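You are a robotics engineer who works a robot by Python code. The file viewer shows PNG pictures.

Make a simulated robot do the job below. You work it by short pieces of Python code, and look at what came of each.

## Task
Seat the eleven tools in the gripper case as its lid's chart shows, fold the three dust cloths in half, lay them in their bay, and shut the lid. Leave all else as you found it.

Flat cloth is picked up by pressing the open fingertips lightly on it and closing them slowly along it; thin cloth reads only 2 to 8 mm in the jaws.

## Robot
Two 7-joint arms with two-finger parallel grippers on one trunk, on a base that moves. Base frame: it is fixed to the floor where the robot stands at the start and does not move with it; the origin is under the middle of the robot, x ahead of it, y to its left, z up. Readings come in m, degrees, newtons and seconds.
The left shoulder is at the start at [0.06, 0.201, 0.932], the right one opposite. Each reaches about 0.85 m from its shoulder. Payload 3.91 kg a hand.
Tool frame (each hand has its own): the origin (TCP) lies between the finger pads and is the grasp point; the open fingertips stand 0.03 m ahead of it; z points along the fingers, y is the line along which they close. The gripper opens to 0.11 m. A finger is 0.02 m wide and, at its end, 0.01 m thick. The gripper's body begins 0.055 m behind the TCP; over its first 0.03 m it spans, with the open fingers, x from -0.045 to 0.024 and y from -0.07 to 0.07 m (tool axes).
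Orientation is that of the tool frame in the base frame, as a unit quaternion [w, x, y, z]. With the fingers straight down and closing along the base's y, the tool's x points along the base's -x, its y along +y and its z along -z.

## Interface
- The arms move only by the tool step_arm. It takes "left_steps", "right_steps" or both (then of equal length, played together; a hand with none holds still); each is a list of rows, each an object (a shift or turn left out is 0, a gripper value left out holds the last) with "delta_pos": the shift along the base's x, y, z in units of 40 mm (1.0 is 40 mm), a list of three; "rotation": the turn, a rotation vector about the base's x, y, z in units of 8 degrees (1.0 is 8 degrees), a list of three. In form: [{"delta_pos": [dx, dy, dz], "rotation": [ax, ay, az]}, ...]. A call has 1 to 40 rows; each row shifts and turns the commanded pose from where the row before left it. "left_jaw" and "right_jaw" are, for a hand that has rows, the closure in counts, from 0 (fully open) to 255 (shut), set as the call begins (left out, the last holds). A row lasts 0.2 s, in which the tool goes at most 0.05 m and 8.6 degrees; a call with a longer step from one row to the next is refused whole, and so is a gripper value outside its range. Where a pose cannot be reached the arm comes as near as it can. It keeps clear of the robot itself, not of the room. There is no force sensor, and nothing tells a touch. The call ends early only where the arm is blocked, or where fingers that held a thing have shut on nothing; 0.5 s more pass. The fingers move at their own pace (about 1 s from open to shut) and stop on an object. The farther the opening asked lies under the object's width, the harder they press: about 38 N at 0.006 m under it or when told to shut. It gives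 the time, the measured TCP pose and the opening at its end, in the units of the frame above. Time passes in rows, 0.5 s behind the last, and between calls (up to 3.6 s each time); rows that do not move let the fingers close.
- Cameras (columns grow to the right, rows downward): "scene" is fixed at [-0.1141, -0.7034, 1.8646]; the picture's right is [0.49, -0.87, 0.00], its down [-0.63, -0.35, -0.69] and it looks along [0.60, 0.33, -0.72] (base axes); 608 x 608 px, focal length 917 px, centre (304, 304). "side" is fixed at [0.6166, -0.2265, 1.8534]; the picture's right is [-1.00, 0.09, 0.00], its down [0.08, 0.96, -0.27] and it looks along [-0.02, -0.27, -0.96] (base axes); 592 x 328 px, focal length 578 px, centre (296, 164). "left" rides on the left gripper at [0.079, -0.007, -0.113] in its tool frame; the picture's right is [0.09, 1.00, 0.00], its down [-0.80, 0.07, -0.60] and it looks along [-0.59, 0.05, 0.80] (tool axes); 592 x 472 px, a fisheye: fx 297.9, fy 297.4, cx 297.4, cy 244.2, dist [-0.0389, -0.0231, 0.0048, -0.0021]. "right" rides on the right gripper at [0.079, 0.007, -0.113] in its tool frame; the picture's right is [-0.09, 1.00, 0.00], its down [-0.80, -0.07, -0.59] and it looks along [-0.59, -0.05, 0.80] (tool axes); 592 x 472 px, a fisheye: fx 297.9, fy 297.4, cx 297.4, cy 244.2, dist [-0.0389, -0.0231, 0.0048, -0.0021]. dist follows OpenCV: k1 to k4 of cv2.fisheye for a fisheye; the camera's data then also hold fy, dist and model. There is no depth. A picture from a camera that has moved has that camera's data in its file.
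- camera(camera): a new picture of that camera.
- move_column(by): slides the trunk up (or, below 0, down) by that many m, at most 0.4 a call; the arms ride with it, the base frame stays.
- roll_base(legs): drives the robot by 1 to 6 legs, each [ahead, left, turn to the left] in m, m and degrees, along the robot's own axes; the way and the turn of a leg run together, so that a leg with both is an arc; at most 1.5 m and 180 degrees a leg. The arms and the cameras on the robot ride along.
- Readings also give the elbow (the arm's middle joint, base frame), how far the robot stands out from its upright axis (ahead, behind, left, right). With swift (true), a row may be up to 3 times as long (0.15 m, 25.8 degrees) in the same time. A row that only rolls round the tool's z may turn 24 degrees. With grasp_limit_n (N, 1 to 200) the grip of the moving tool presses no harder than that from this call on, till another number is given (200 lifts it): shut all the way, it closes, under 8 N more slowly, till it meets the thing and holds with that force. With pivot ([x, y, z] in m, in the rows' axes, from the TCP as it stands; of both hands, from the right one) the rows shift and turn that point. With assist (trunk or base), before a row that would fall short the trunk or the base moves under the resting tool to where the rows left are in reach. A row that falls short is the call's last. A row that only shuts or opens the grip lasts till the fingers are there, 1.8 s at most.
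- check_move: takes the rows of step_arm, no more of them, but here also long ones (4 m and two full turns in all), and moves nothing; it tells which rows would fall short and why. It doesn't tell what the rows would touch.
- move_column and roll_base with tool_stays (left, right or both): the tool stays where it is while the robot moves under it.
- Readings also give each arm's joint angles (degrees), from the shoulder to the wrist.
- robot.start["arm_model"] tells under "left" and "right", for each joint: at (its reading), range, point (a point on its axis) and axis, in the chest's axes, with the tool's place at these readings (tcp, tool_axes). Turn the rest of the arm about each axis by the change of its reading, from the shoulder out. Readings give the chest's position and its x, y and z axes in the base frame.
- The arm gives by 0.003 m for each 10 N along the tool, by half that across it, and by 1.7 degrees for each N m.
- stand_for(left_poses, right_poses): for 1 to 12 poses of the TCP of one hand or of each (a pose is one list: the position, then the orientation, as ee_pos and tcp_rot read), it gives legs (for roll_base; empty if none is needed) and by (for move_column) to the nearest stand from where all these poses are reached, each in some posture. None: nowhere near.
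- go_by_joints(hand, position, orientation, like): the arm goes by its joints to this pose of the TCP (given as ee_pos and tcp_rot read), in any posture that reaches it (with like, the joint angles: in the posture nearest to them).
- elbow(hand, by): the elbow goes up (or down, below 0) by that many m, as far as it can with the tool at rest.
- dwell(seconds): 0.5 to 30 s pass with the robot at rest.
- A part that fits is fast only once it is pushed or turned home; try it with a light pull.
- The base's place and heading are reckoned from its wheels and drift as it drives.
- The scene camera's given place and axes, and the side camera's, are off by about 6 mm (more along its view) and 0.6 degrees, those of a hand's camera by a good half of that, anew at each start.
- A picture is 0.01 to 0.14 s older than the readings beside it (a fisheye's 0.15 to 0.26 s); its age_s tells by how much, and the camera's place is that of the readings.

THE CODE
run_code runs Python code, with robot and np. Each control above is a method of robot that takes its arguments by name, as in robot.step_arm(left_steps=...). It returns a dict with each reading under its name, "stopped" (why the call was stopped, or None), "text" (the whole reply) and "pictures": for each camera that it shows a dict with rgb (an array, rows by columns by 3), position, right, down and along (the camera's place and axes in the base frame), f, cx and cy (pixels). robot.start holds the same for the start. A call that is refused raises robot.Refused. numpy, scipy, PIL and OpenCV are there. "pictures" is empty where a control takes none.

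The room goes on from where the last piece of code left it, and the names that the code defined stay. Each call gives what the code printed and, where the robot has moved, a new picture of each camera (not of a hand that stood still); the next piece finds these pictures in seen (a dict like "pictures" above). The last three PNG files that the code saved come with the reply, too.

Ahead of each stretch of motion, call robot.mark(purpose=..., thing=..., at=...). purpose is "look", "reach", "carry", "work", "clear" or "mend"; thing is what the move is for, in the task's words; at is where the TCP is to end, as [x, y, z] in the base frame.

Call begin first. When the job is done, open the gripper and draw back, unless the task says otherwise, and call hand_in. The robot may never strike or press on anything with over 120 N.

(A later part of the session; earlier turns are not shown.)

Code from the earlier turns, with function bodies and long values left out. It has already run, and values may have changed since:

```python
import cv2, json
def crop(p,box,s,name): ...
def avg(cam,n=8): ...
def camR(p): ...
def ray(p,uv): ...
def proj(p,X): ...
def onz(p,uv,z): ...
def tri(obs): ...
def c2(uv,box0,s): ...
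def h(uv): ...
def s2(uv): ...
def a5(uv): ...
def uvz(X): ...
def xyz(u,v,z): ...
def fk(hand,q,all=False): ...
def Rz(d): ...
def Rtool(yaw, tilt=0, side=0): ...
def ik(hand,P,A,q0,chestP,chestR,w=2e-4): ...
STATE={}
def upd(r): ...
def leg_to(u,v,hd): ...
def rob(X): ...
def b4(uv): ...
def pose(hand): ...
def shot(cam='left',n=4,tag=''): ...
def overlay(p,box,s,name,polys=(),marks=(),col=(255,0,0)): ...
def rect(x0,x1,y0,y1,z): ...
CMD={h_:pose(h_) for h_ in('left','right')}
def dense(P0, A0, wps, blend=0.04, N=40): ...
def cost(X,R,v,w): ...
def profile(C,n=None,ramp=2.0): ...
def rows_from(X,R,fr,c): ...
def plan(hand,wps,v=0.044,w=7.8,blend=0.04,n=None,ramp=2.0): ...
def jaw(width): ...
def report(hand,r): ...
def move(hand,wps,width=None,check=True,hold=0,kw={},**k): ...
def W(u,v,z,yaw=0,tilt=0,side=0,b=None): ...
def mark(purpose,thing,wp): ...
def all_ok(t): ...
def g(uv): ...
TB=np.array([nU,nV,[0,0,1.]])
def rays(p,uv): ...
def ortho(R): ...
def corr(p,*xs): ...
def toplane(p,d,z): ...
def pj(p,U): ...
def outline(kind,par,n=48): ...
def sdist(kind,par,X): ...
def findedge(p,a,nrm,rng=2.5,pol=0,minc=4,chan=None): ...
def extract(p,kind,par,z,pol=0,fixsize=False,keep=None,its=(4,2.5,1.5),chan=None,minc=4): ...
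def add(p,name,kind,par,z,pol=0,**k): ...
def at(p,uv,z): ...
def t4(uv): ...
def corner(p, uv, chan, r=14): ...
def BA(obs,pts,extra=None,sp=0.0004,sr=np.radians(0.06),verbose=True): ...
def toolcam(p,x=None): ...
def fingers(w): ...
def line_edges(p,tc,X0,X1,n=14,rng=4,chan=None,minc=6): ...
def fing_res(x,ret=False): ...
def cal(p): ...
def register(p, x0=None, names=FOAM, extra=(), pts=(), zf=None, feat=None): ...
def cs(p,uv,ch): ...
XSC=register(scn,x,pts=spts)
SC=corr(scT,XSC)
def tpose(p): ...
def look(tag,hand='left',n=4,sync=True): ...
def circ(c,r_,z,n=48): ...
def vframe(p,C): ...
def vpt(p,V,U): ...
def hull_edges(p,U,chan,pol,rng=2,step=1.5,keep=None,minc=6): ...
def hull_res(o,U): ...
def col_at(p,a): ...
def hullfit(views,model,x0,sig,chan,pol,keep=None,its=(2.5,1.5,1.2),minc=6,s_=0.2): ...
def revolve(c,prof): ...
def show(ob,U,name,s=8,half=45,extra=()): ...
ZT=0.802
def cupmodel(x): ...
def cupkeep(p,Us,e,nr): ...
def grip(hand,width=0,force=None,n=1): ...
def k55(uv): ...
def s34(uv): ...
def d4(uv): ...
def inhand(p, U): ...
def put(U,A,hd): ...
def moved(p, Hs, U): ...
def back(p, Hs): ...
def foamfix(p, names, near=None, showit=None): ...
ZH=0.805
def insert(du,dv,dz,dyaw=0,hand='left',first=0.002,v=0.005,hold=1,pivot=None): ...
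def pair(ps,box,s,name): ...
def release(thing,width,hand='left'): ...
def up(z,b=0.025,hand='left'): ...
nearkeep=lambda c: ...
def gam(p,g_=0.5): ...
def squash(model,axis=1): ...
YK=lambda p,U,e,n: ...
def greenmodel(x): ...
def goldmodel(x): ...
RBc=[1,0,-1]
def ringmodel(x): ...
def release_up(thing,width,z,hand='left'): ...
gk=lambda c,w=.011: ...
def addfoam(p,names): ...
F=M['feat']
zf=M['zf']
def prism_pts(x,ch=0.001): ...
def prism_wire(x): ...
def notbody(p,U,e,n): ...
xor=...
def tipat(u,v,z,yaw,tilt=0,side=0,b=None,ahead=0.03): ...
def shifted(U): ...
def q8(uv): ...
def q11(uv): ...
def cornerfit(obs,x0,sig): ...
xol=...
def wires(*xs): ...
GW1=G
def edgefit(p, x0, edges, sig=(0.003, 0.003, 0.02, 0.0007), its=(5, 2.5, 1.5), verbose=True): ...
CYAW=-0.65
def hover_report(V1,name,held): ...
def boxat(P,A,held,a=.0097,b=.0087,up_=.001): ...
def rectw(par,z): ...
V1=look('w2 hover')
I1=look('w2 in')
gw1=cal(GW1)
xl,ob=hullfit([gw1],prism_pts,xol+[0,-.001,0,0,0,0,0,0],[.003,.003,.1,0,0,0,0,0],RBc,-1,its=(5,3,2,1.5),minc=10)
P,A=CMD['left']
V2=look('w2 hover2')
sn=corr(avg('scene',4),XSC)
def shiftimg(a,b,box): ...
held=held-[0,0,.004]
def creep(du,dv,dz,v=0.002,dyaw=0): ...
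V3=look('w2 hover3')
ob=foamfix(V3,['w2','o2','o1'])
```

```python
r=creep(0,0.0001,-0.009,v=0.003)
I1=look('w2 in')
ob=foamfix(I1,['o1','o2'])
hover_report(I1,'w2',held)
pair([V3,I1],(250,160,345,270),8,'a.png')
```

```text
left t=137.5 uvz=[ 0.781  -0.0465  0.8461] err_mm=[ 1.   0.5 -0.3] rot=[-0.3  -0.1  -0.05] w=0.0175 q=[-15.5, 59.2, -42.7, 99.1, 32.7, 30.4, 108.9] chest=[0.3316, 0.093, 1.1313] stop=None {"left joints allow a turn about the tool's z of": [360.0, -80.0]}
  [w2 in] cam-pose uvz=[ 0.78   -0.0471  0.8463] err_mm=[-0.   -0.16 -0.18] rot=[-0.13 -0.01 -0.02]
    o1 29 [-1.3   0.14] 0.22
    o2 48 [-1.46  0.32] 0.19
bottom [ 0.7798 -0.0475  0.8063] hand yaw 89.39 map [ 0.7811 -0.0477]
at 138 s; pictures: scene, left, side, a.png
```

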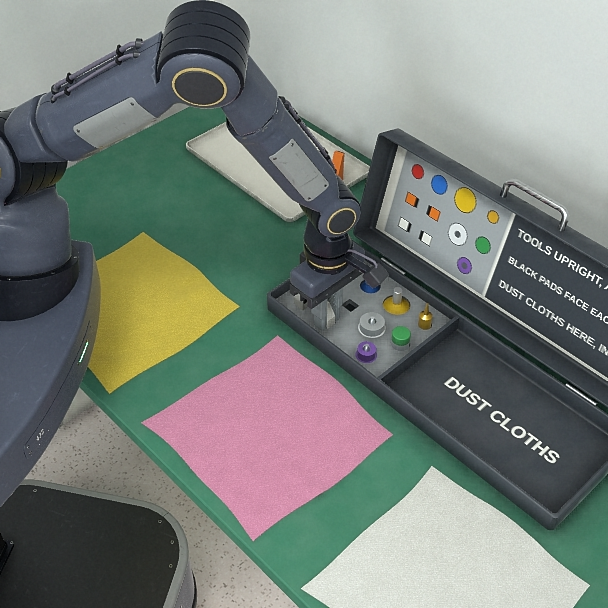

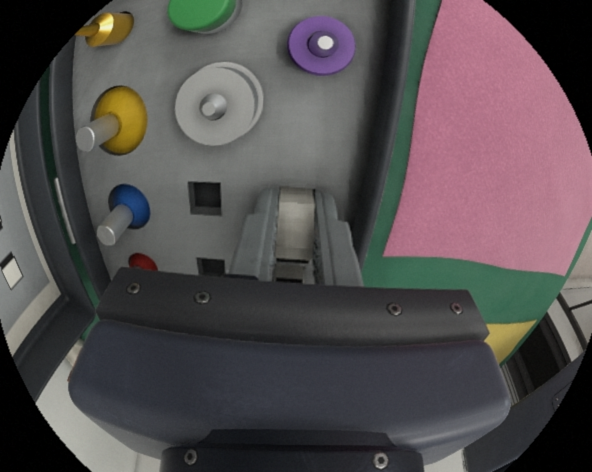

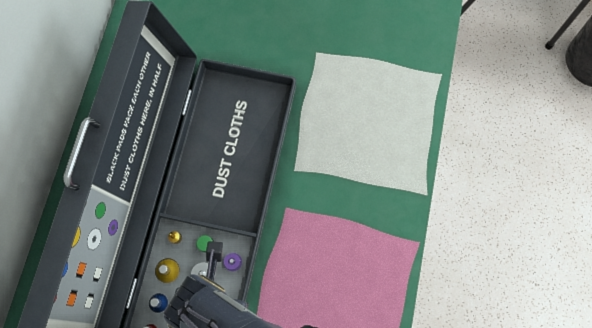

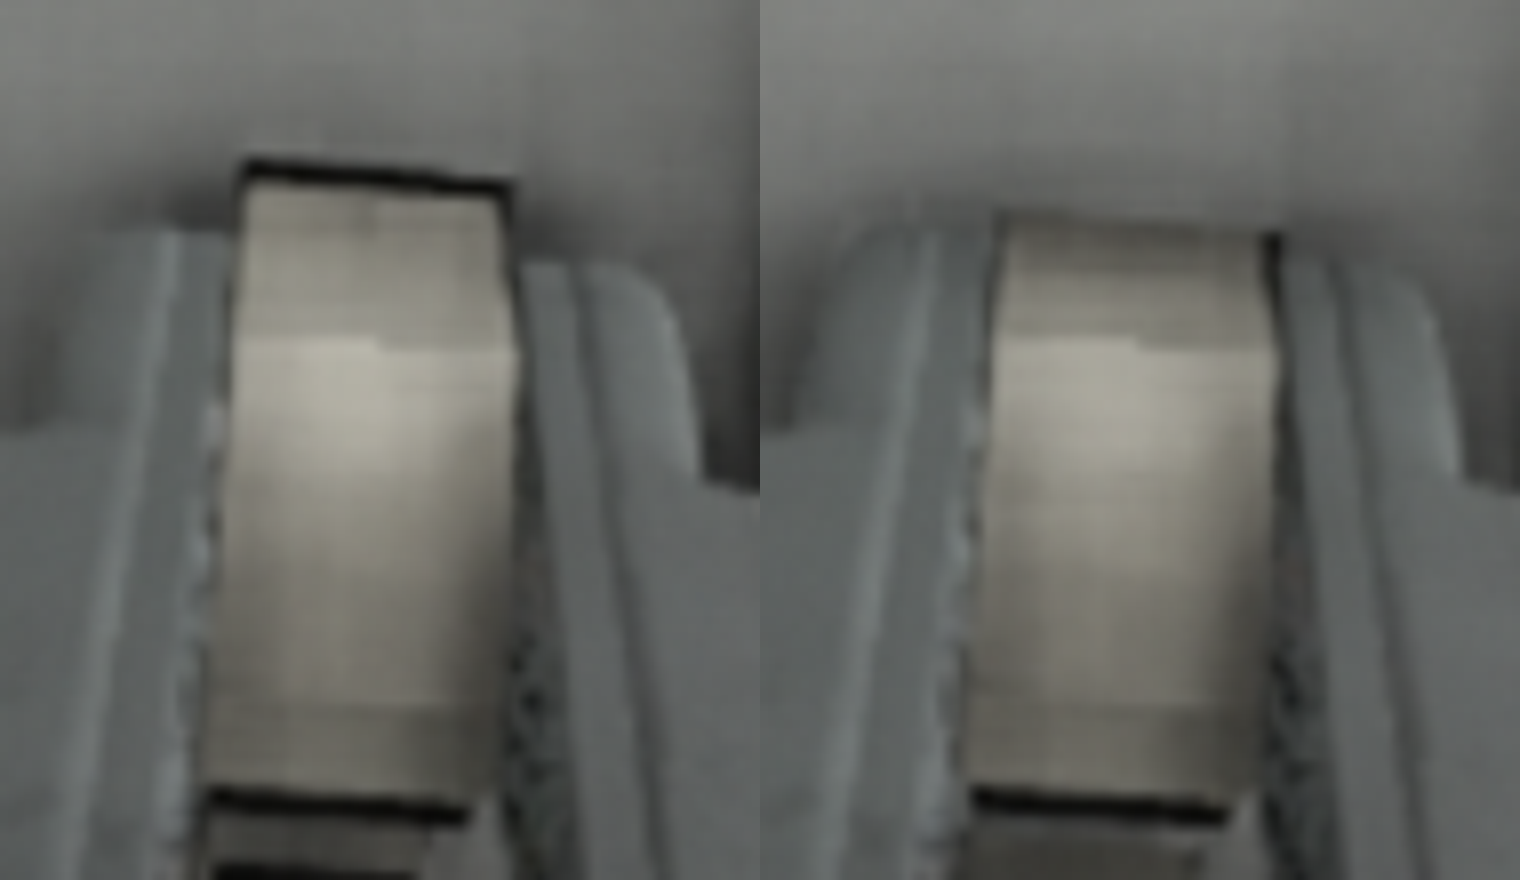

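```python
release_up('second white padded finger',0.030,0.90); U1=look('w2 released')
yw=np.degrees(xor[2]); wp=W(xor[0]-.0005,xor[1],0.857,yw); mark('reach','orange padded finger',wp)
r=move('left',[W(.85,.14,.915,55,b=.06),W(xor[0]-.0005,xor[1],.915,yw,b=.018),wp],width=0.034,hold=2); G=look('or_r pre')
x1,ob=hullfit([cal(G)],lambda x:prism_pts(x)+[0,0,x[8]],np.r_[xor,0],[.003,.003,.05,0,0,0,0,0,.001],RBc,-1,its=(4,3,2,1.5),minc=15); print(np.degrees(x1[2]))
show(ob,prism_pts(x1)+[0,0,x1[8]],'a.png',s=8,half=60,extra=[w+[0,0,x1[8]] for w in prism_wire(x1)])
crop(U1,(120,60,420,290),4,'b.png')
```

```text
left t=139.3 uvz=[ 0.7808 -0.0454  0.9004] err_mm=[0.8 1.7 0.4] rot=[-0.18 -0.12 -0.03] w=0.0306 q=[-21.5, 53.1, -48.2, 100.8, 29.4, 36.7, 111.5] chest=[0.3316, 0.0932, 1.1313] stop=None {"left joints allow a turn about the tool's z of": [350.0, -80.0]}
  [w2 released] cam-pose uvz=[ 0.7798 -0.046   0.9004] err_mm=[-0.18  1.18  0.41] rot=[0.04 0.   0.02]
left t=143.1 uvz=[1.0495 0.1929 0.857 ] err_mm=[ 1. -0.  0.] rot=[-0.46  0.01 -0.08] w=0.0347 q=[39.5, 55.0, -24.2, 59.1, 9.6, 52.3, 16.0] chest=[0.3327, 0.0937, 1.1313] stop=None {"left joints allow a turn about the tool's z of": [210.0, -170.0]}
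  [or_r pre] cam-pose uvz=[1.049  0.1929 0.8569] err_mm=[ 0.54 -0.05 -0.14] rot=[-0.27 -0.08 -0.14]
  fit [1.0486 0.1928 0.2626 0.0097 0.0087 0.0245 0.0601 0.0066 0.0014] sd mm [0.2  0.08 7.17 0.   0.   0.   0.   0.   0.32] [('or_r pre', 163, 0.13)]
15.043943400175838
at 143 s; pictures: scene, left, side, a.png, b.png
```

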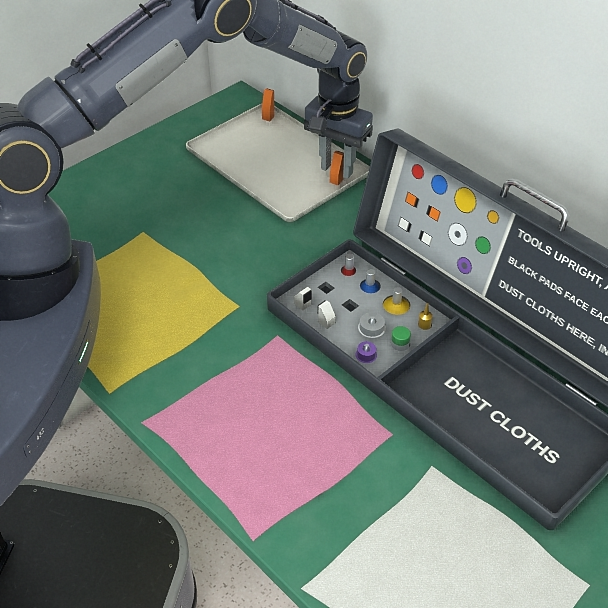

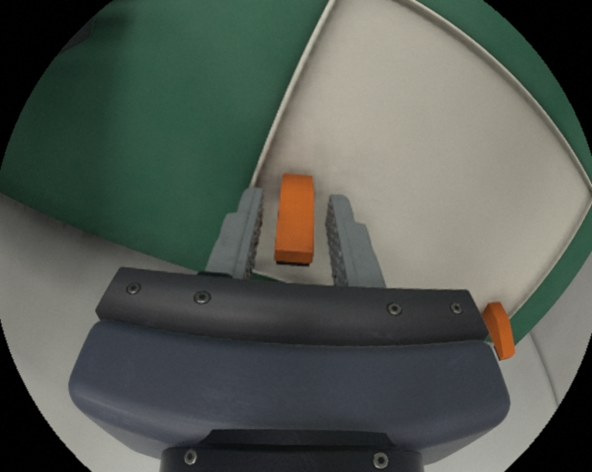

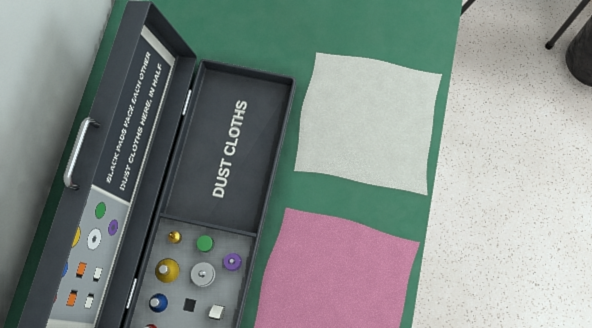

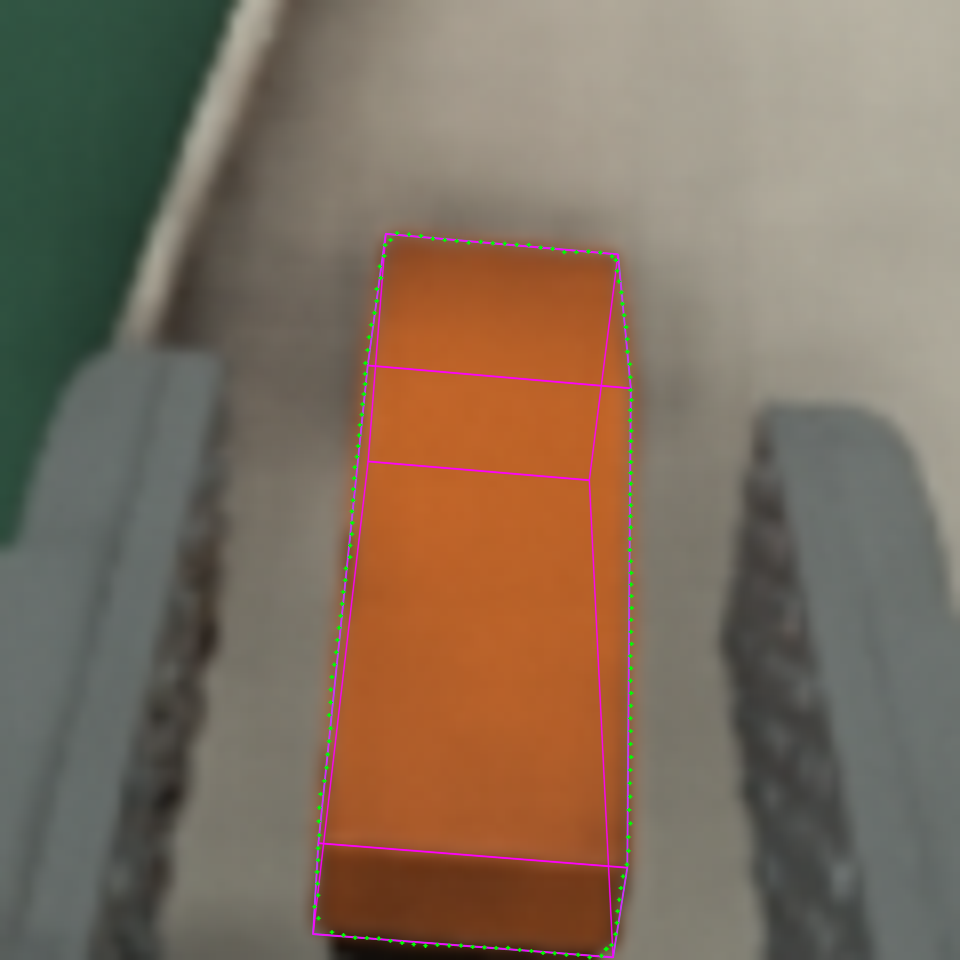

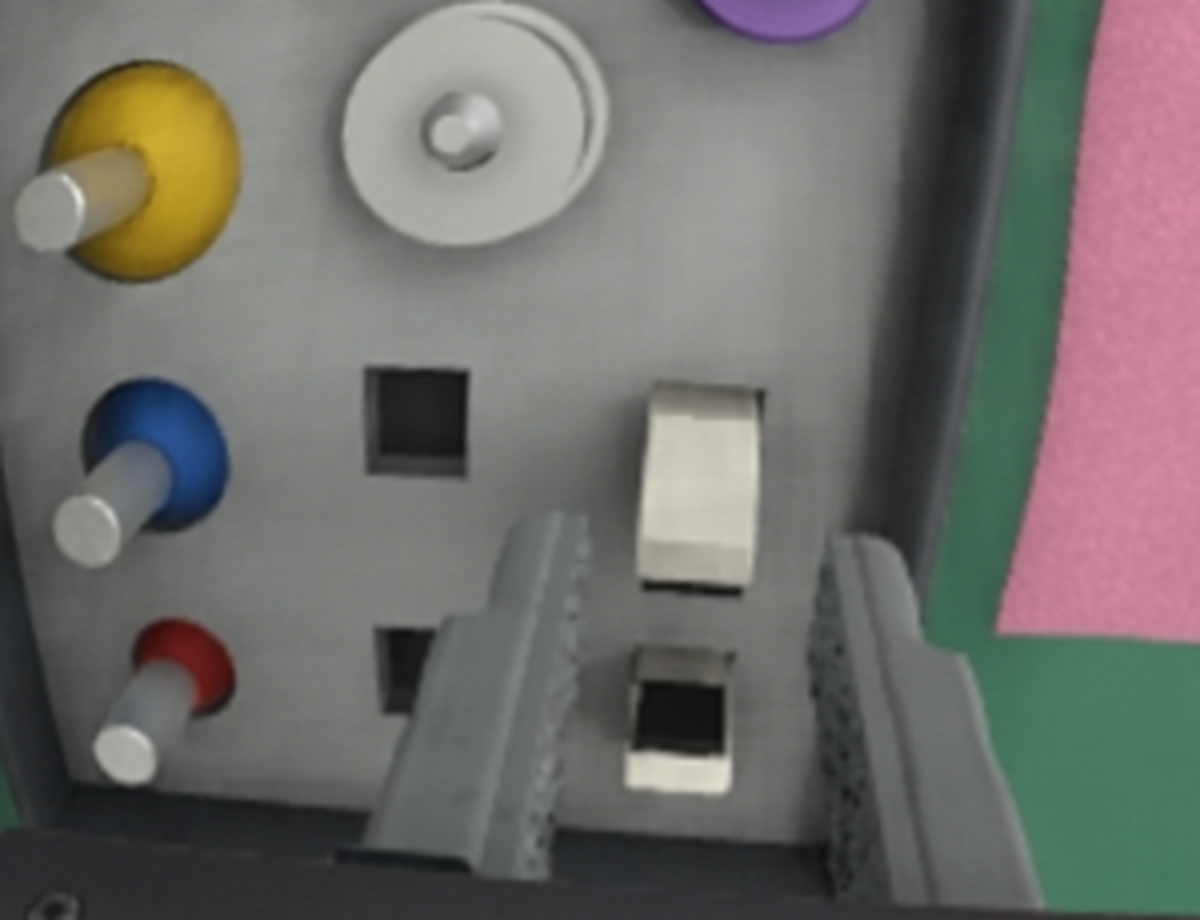

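```python
r=grip('left',0,12); H=look('or_r held')
EO=[(4,5,1,RBc),(10,11,-1,RBc)]
q=cal(H); q['position']=q['position']-np.array([0,0,.001])
xh,dzh=edgefit(q,x1[:8],EO,sig=(.003,.003,.02,.0003),its=(3,2,1.5))
held=inhand(H,[xh[0],xh[1],ZT+.001+dzh]); print(held); held[1]=0.0001
assert 0.016<STATE['left_gripper_width']<0.019
A_=Rtool(90+CYAW); wp=put(np.r_[F['o2'][:2]+[-.0008,.0004],zf+.008],A_,held); mark('carry','orange padded finger',put(np.r_[F['o2'][:2],ZH],A_,held))
r=move('left',[up(.925,.02),W(.85,.14,.928,55,b=.06),(np.r_[wp[0][:2],.925],A_,.015),wp],hold=2)
V1=look('o2 hover')
ob=foamfix(V1,['o2'])
Bm=hover_report(V1,'o2',held)
edgefit(back(V1,H),xh,EO,sig=(.003,.003,.02,.0003),its=(3,2,1.5))
overlay(cal(V1),(255,150,335,210),14,'a.png',[rectw(F['o2'],zf),boxat(*tpose(V1),held)])
```

```text
left t=144.8 uvz=[1.0493 0.1933 0.857 ] err_mm=[0.3 0.4 0.1] rot=[0.18 0.23 0.05] w=0.0177 q=[39.5, 55.2, -24.3, 58.7, 9.5, 52.9, 16.1] chest=[0.3328, 0.0937, 1.1313] stop=None {"left joints allow a turn about the tool's z of": [210.0, -170.0]}
  [or_r held] cam-pose uvz=[1.0489 0.1933 0.8569] err_mm=[-0.06  0.41  0.05] rot=[ 0.17  0.34 -0.  ]
  edgefit [1.0493 0.193 ] yaw 15.29 dz 0.06 [(4, 5, 14, -0.04), (10, 11, 14, 0.03)]
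[-0.0005 -0.0003  0.0538]
left t=148.9 uvz=[ 0.8328 -0.0487  0.876 ] err_mm=[ 0.6 -0.4 -0.3] rot=[ 0.61 -0.26 -0.15] w=0.0175 q=[-12.2, 57.4, -45.1, 90.5, 27.0, 39.4, 110.8] chest=[0.3318, 0.0931, 1.1313] stop=None {"left joints allow a turn about the tool's z of": [340.0, -80.0]}
  [o2 hover] cam-pose uvz=[ 0.8319 -0.0494  0.876 ] err_mm=[-0.33 -1.08 -0.28] rot=[ 0.73  0.05 -0.14]
    o2 20 [-0.74  0.59] 0.24
bottom [ 0.8317 -0.0483  0.8222] hand yaw 89.21 map [ 0.8329 -0.0483]
  edgefit [1.0487 0.1928] yaw 15.53 dz 1.77 [(4, 5, 14, -0.16), (10, 11, 14, 0.12)]
at 149 s; pictures: scene, left, side, a.png
```

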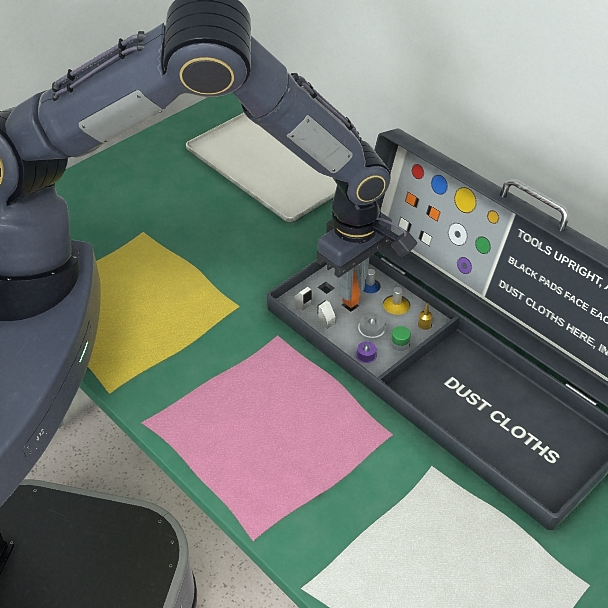

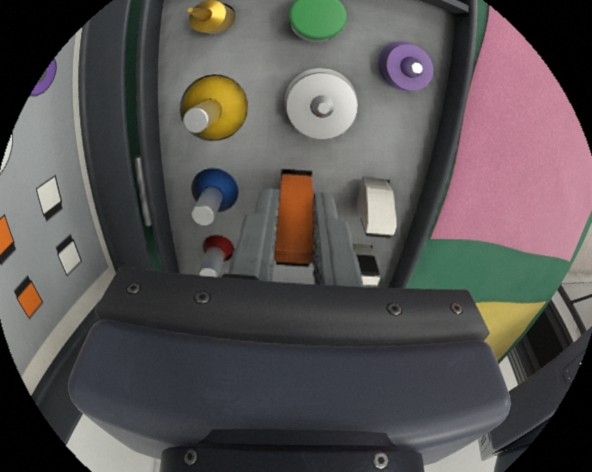

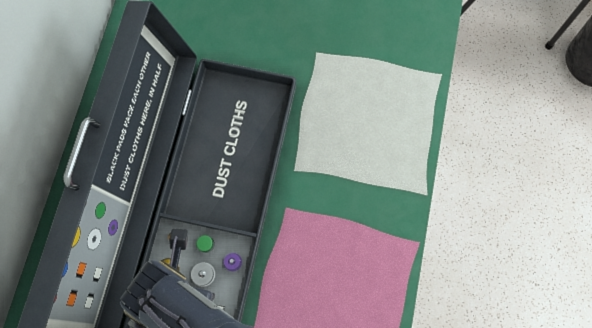

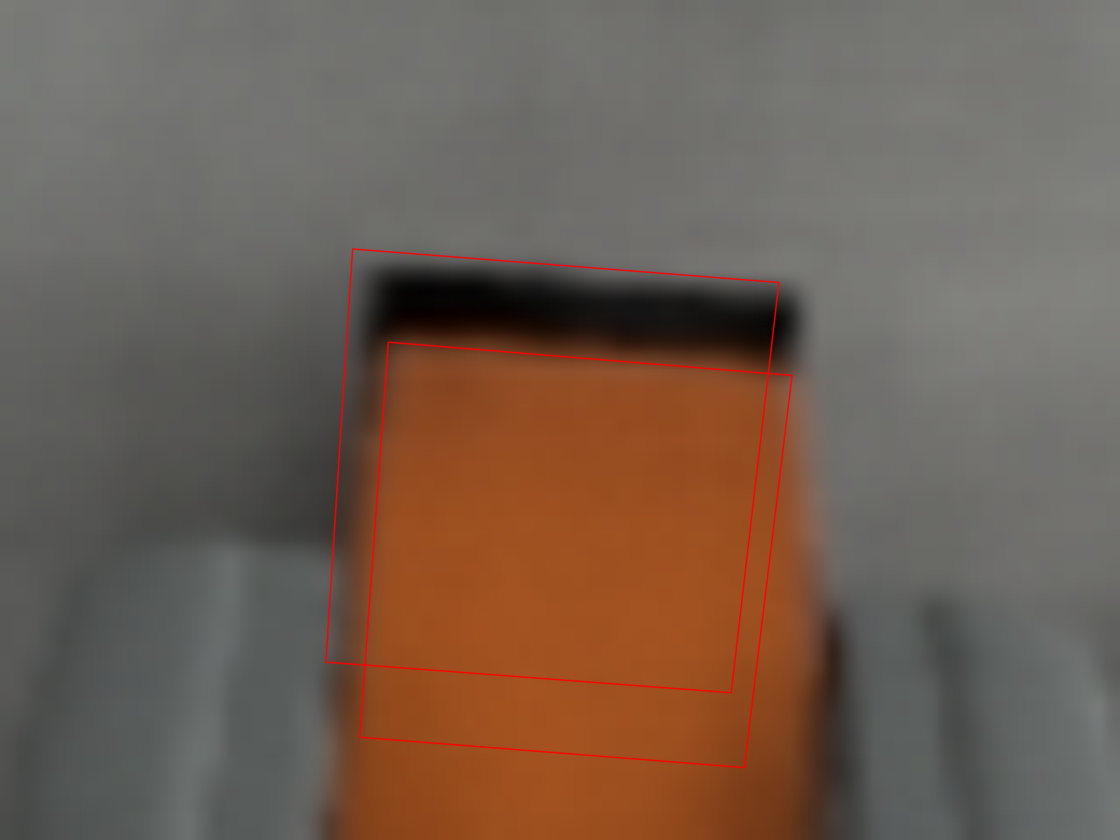

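```python
r=creep(0.0002,0.0006,-0.006,v=.0025)
V2=look('o2 hover2')
ob=foamfix(V2,['o2'])
Bm=hover_report(V2,'o2',held)
overlay(cal(V2),(255,150,335,210),14,'a.png',[rectw(ob[0][1]['par'],zf),boxat(*tpose(V2),held)])
```

```text
left t=150.0 uvz=[ 0.8326 -0.0478  0.8697] err_mm=[ 0.6  1.  -0.3] rot=[-0.09 -0.09 -0.01] w=0.0175 q=[-11.6, 58.0, -44.7, 90.4, 27.3, 38.7, 110.5] chest=[0.3318, 0.0931, 1.1313] stop=None {"left joints allow a turn about the tool's z of": [340.0, -80.0]}
  [o2 hover2] cam-pose uvz=[ 0.8316 -0.0485  0.8697] err_mm=[-0.51  0.31 -0.26] rot=[ 0.03  0.03 -0.01]
    o2 16 [-0.8  -0.32] 0.22
bottom [ 0.8314 -0.0473  0.8159] hand yaw 89.2 map [ 0.8329 -0.0483]
at 150 s; pictures: scene, left, side, a.png
```

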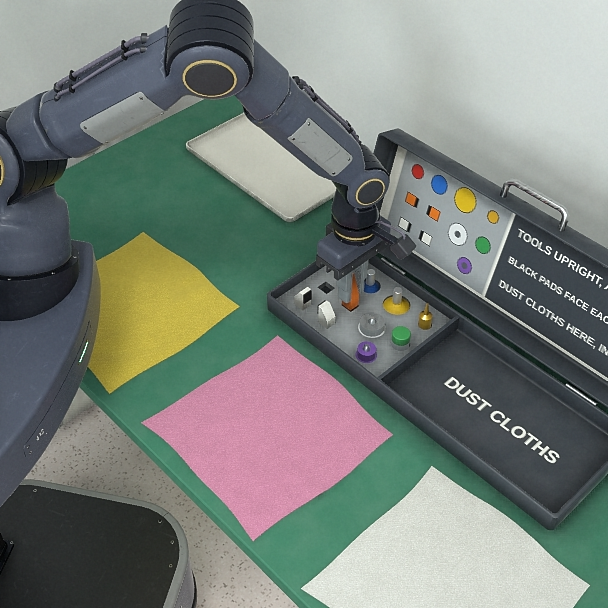

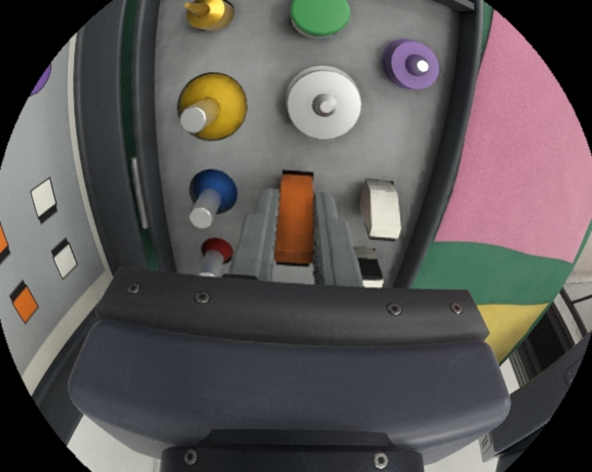

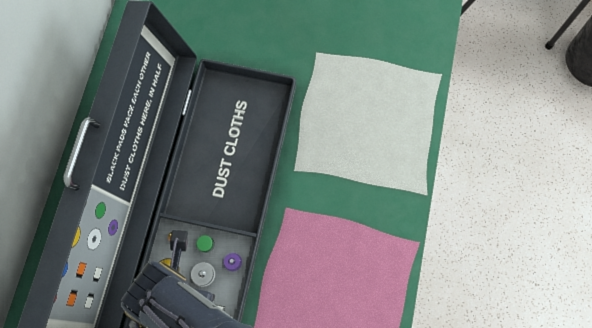

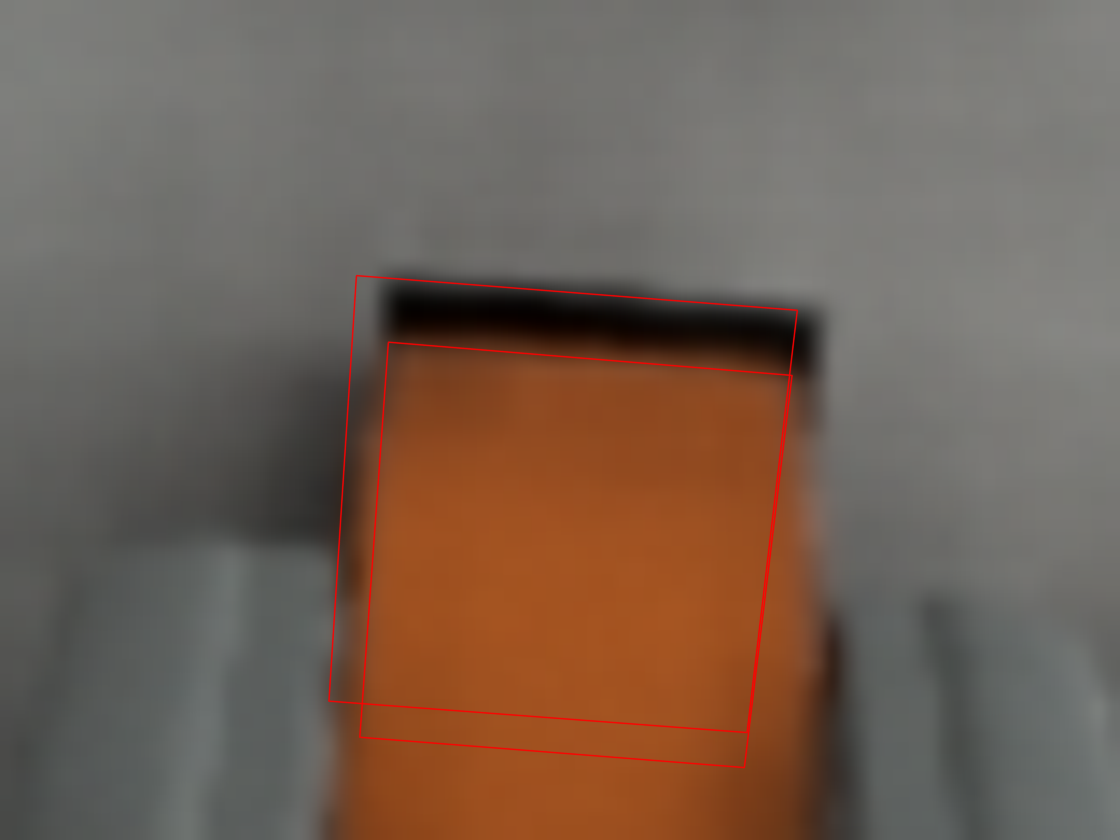

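```python
def holecorners(p,name,guess):
    # fit the two visible corners and the near edge of a square pocket from the dark strip in front of the held part
    q=cal(p); par=np.r_[guess,F[name][2:]]
    o=TB@q['position']; side=np.sign(o[1]-par[1]); us=np.linspace(-.014,.014,113)
    vn=par[1]+side*(par[3]-.0009); I=col_at(q,pj(q,np.c_[par[0]+us,np.full(113,vn)-.011*us,np.full(113,zf)])).mean(1); gI=np.gradient(I)
    def pk(gv,lo,hi):
        m=np.where((us>lo)&(us<hi))[0]; i=m[np.argmax(gv[m])]; w=np.clip(gv[i-4:i+5],0,None)**2; return (us[i-4:i+5]*w).sum()/w.sum()
    a,b=pk(-gI,-.0125,-.007),pk(gI,.007,.0125)
    vs=np.linspace(-.003,.003,49); uu=np.linspace(-.006,.006,9)
    J=np.array([col_at(q,pj(q,np.c_[par[0]+uu,par[1]+side*(par[3]+t)-.011*uu,np.full(9,zf)])).mean() for t in vs]); gJ=np.gradient(J); i=np.argmax(gJ[4:-4])+4; w=np.clip(gJ[i-4:i+5],0,None)**2; t=(vs[i-4:i+5]*w).sum()/w.sum()
    c=np.array([par[0]+(a+b)/2,par[1]+side*t]); print('  hole',c,'width',round(b-a,5)); return c
holecorners(V2,'o2',[.831,-.0486])
r=creep(-0.0005,-0.0012,-0.0003)
V3=look('o2 hover3')
hc=holecorners(V3,'o2',[.831,-.0486])
Bm=hover_report(V3,'o2',held)
overlay(cal(V3),(255,150,335,210),14,'a.png',[rectw(np.r_[hc,F['o2'][2:]],zf),boxat(*tpose(V3),held)])
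```

```text
hole [ 0.8308 -0.0485] width 0.01897
left t=150.7 uvz=[ 0.8329 -0.0486  0.8701] err_mm=[1.8 1.1 0.7] rot=[-0.13 -0.11  0.  ] w=0.0175 q=[-11.6, 58.1, -44.7, 90.3, 27.3, 38.8, 110.6] chest=[0.3318, 0.0931, 1.1313] stop=None {"left joints allow a turn about the tool's z of": [340.0, -80.0]}
  [o2 hover3] cam-pose uvz=[ 0.8318 -0.0494  0.8701] err_mm=[0.71 0.29 0.68] rot=[-0.01 -0.02  0.  ]
  hole [ 0.8313 -0.0482] width 0.01915
bottom [ 0.8316 -0.0483  0.8163] hand yaw 89.2 map [ 0.8329 -0.0483]
at 151 s; pictures: scene, side, a.png
```

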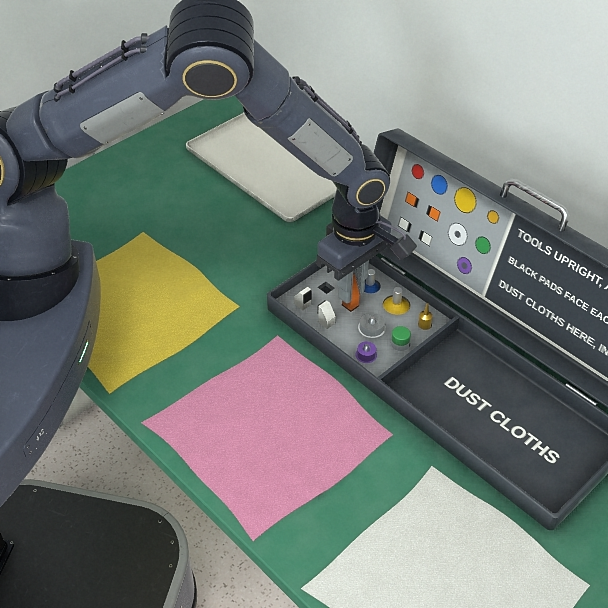

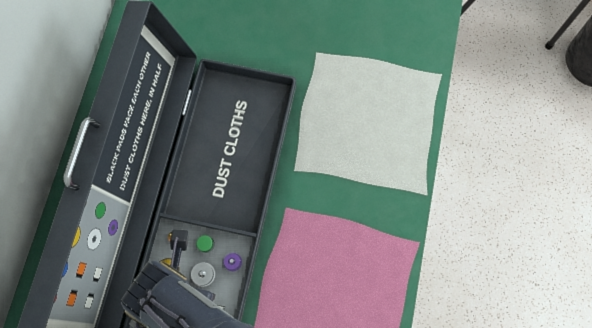

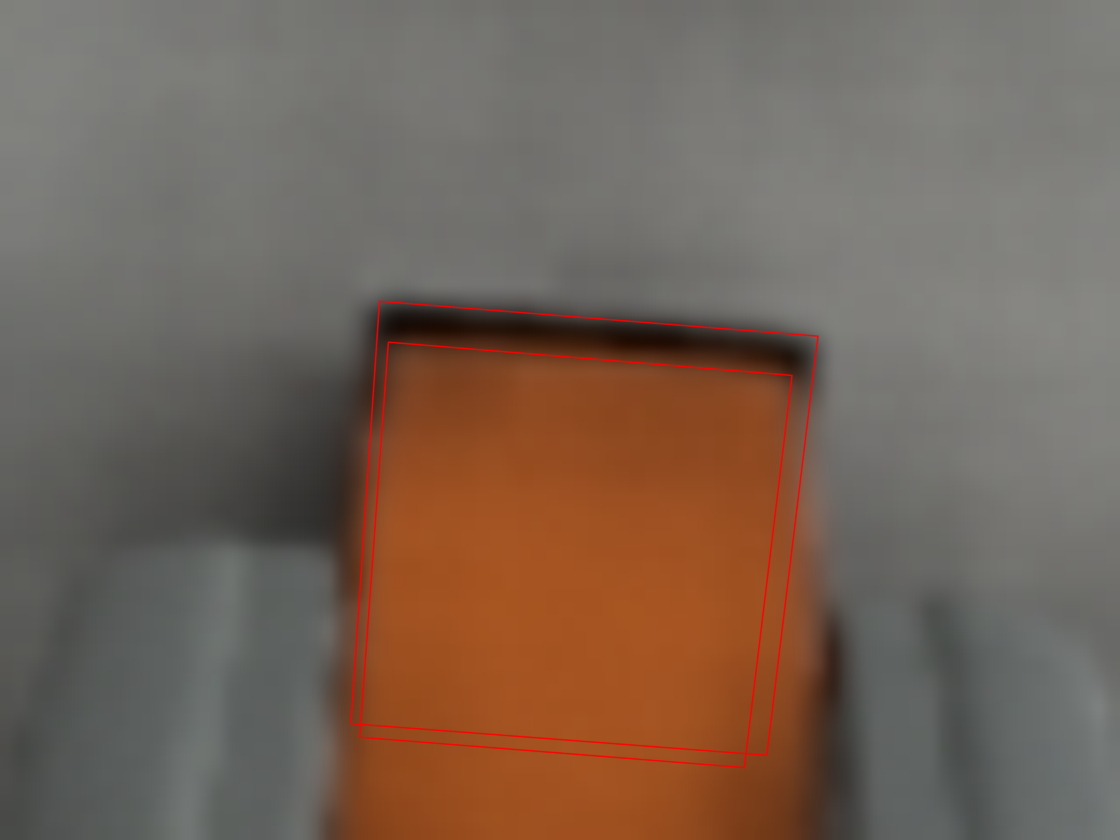

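```python
r=insert(-0.0005,-0.0001,ZH+.0008-0.8163,first=0.001,v=0.003)
I1=look('o2 in')
hover_report(I1,'o2',held)
pair([V3,I1],(250,160,345,275),7.5,'a.png')
```

```text
left t=152.2 uvz=[ 0.8318 -0.0488  0.8594] err_mm=[ 0.5  0.7 -0.2] rot=[-0.11 -0.1  -0.  ] w=0.0175 q=[-10.9, 59.2, -43.9, 90.1, 27.9, 37.6, 110.3] chest=[0.3319, 0.0931, 1.1313] stop=None {"left joints allow a turn about the tool's z of": [350.0, -80.0]}
  [o2 in] cam-pose uvz=[ 0.8309 -0.0494  0.8595] err_mm=[-0.4   0.12 -0.1 ] rot=[ 0.   -0.03  0.  ]
bottom [ 0.8307 -0.0482  0.8057] hand yaw 89.2 map [ 0.8329 -0.0483]
at 152 s; pictures: scene, left, side, a.png
```

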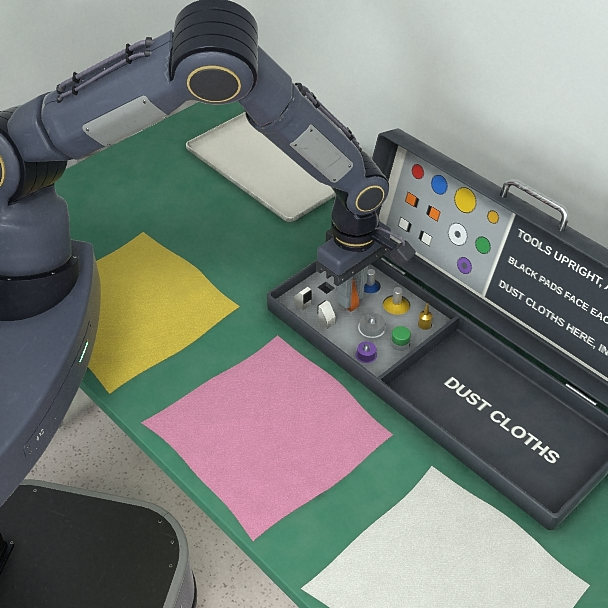

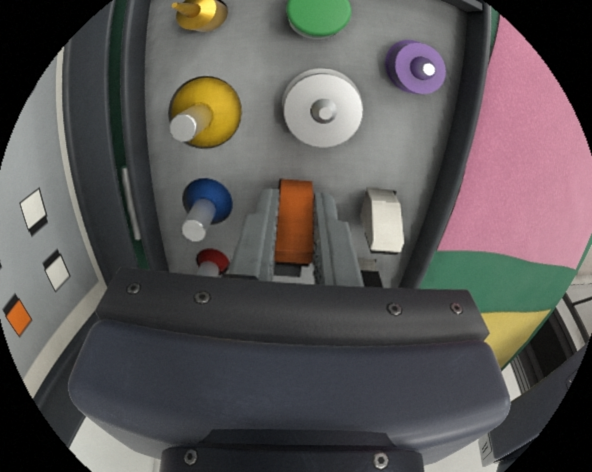

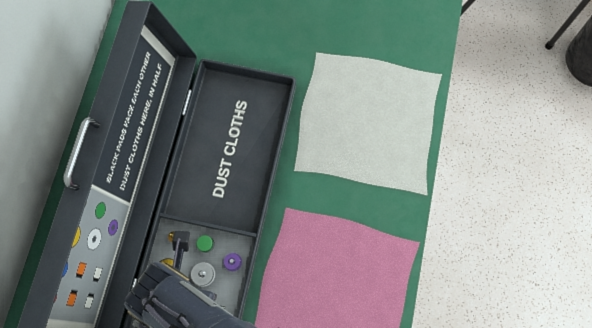

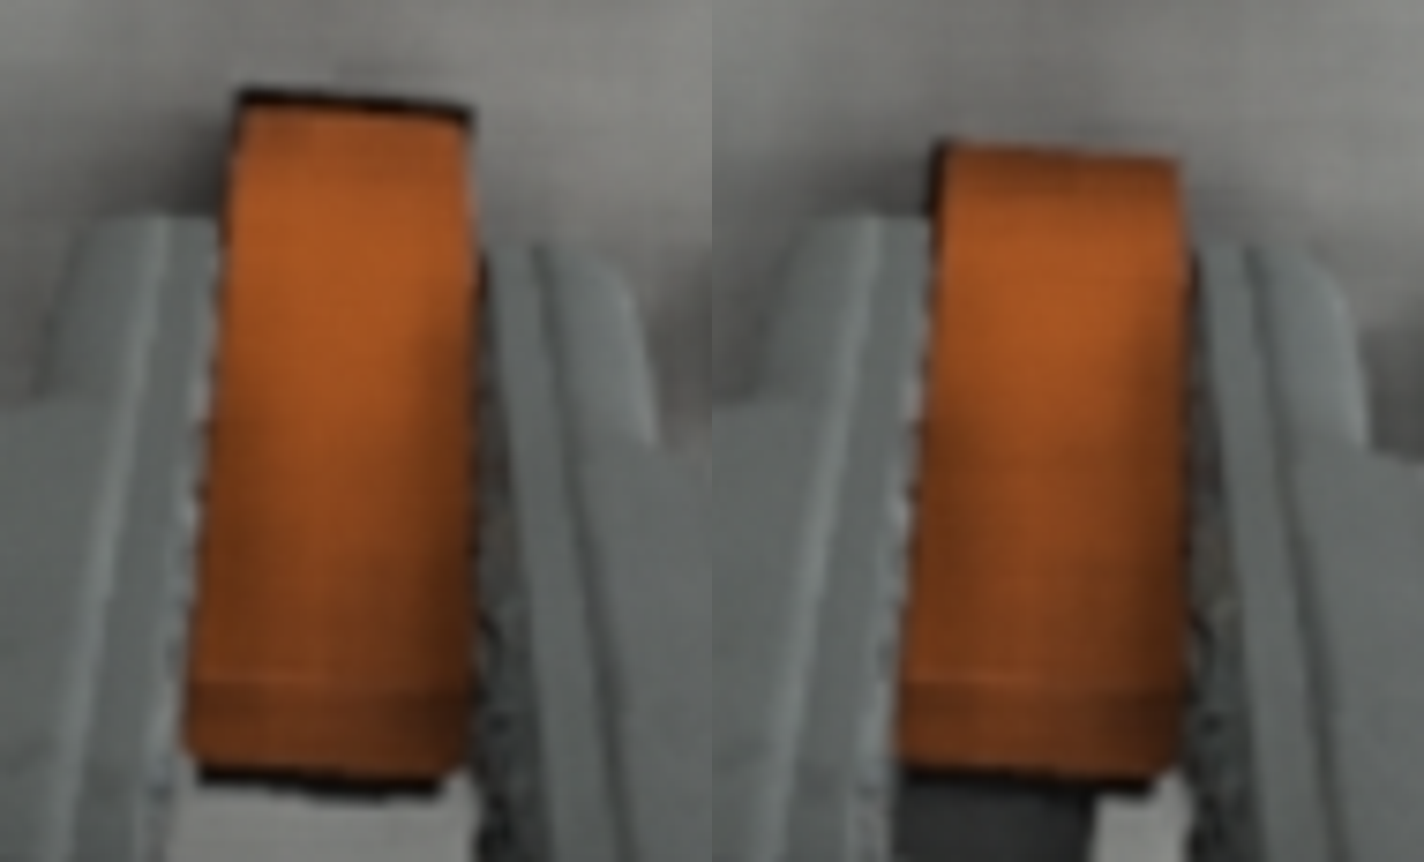

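```python
release_up('orange padded finger',0.030,0.912); U1=look('o2 released')
yw=18.9; c=np.array([1.0942,.4243])+.004*np.array([np.cos(np.radians(yw)),np.sin(np.radians(yw))])
wp=tipat(c[0],c[1],0.826,yw,15); mark('reach','second orange padded finger',wp)
r=move('left',[W(.87,.16,.92,58,5,b=.07),tipat(c[0]-.003,c[1]-.001,0.885,yw,15,b=.018),wp],width=0.034,hold=2); G=look('or_l pre')
x1,ob=hullfit([cal(G)],lambda x:prism_pts(x)+[0,0,x[8]],np.r_[1.0942,.4243,xl[2:],0.001],[.003,.003,.05,0,0,0,0,0,.001],RBc,-1,its=(4,3,2,1.5),minc=15); print(np.degrees(x1[2]))
show(ob,prism_pts(x1)+[0,0,x1[8]],'a.png',s=7,half=70,extra=[w+[0,0,x1[8]] for w in prism_wire(x1)])
crop(U1,(150,60,450,290),4,'b.png')
```

```text
left t=154.0 uvz=[ 0.8322 -0.0489  0.9118] err_mm=[ 1.4  0.5 -0.2] rot=[-0.57 -0.41  0.06] w=0.0306 q=[-15.6, 53.4, -47.9, 91.6, 25.2, 42.6, 112.0] chest=[0.3318, 0.0932, 1.1313] stop=None {"left joints allow a turn about the tool's z of": [340.0, -80.0]}
  [o2 released] cam-pose uvz=[ 0.8313 -0.0496  0.9117] err_mm=[ 0.42 -0.18 -0.27] rot=[-0.32 -0.37  0.04]
left t=158.5 uvz=[1.0908 0.4234 0.8554] err_mm=[0.1 0.3 0.4] rot=[0.   0.05 0.33] w=0.0336 q=[64.5, 53.3, -17.6, 54.8, 10.9, 39.1, -2.1] chest=[0.3329, 0.0943, 1.1313] stop=None {"left joints allow a turn about the tool's z of": [200.0, -190.0]}
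  [or_l pre] cam-pose uvz=[1.0903 0.4232 0.8553] err_mm=[-0.31  0.15  0.33] rot=[-0.    0.06  0.25]
  fit [1.0943 0.4246 0.3421 0.0097 0.0087 0.0245 0.0601 0.0066 0.0015] sd mm [0.26 0.11 7.93 0.   0.   0.   0.   0.   0.24] [('or_l pre', 183, 0.2)]
19.60265287732245
at 158 s; pictures: scene, left, side, a.png, b.png
```

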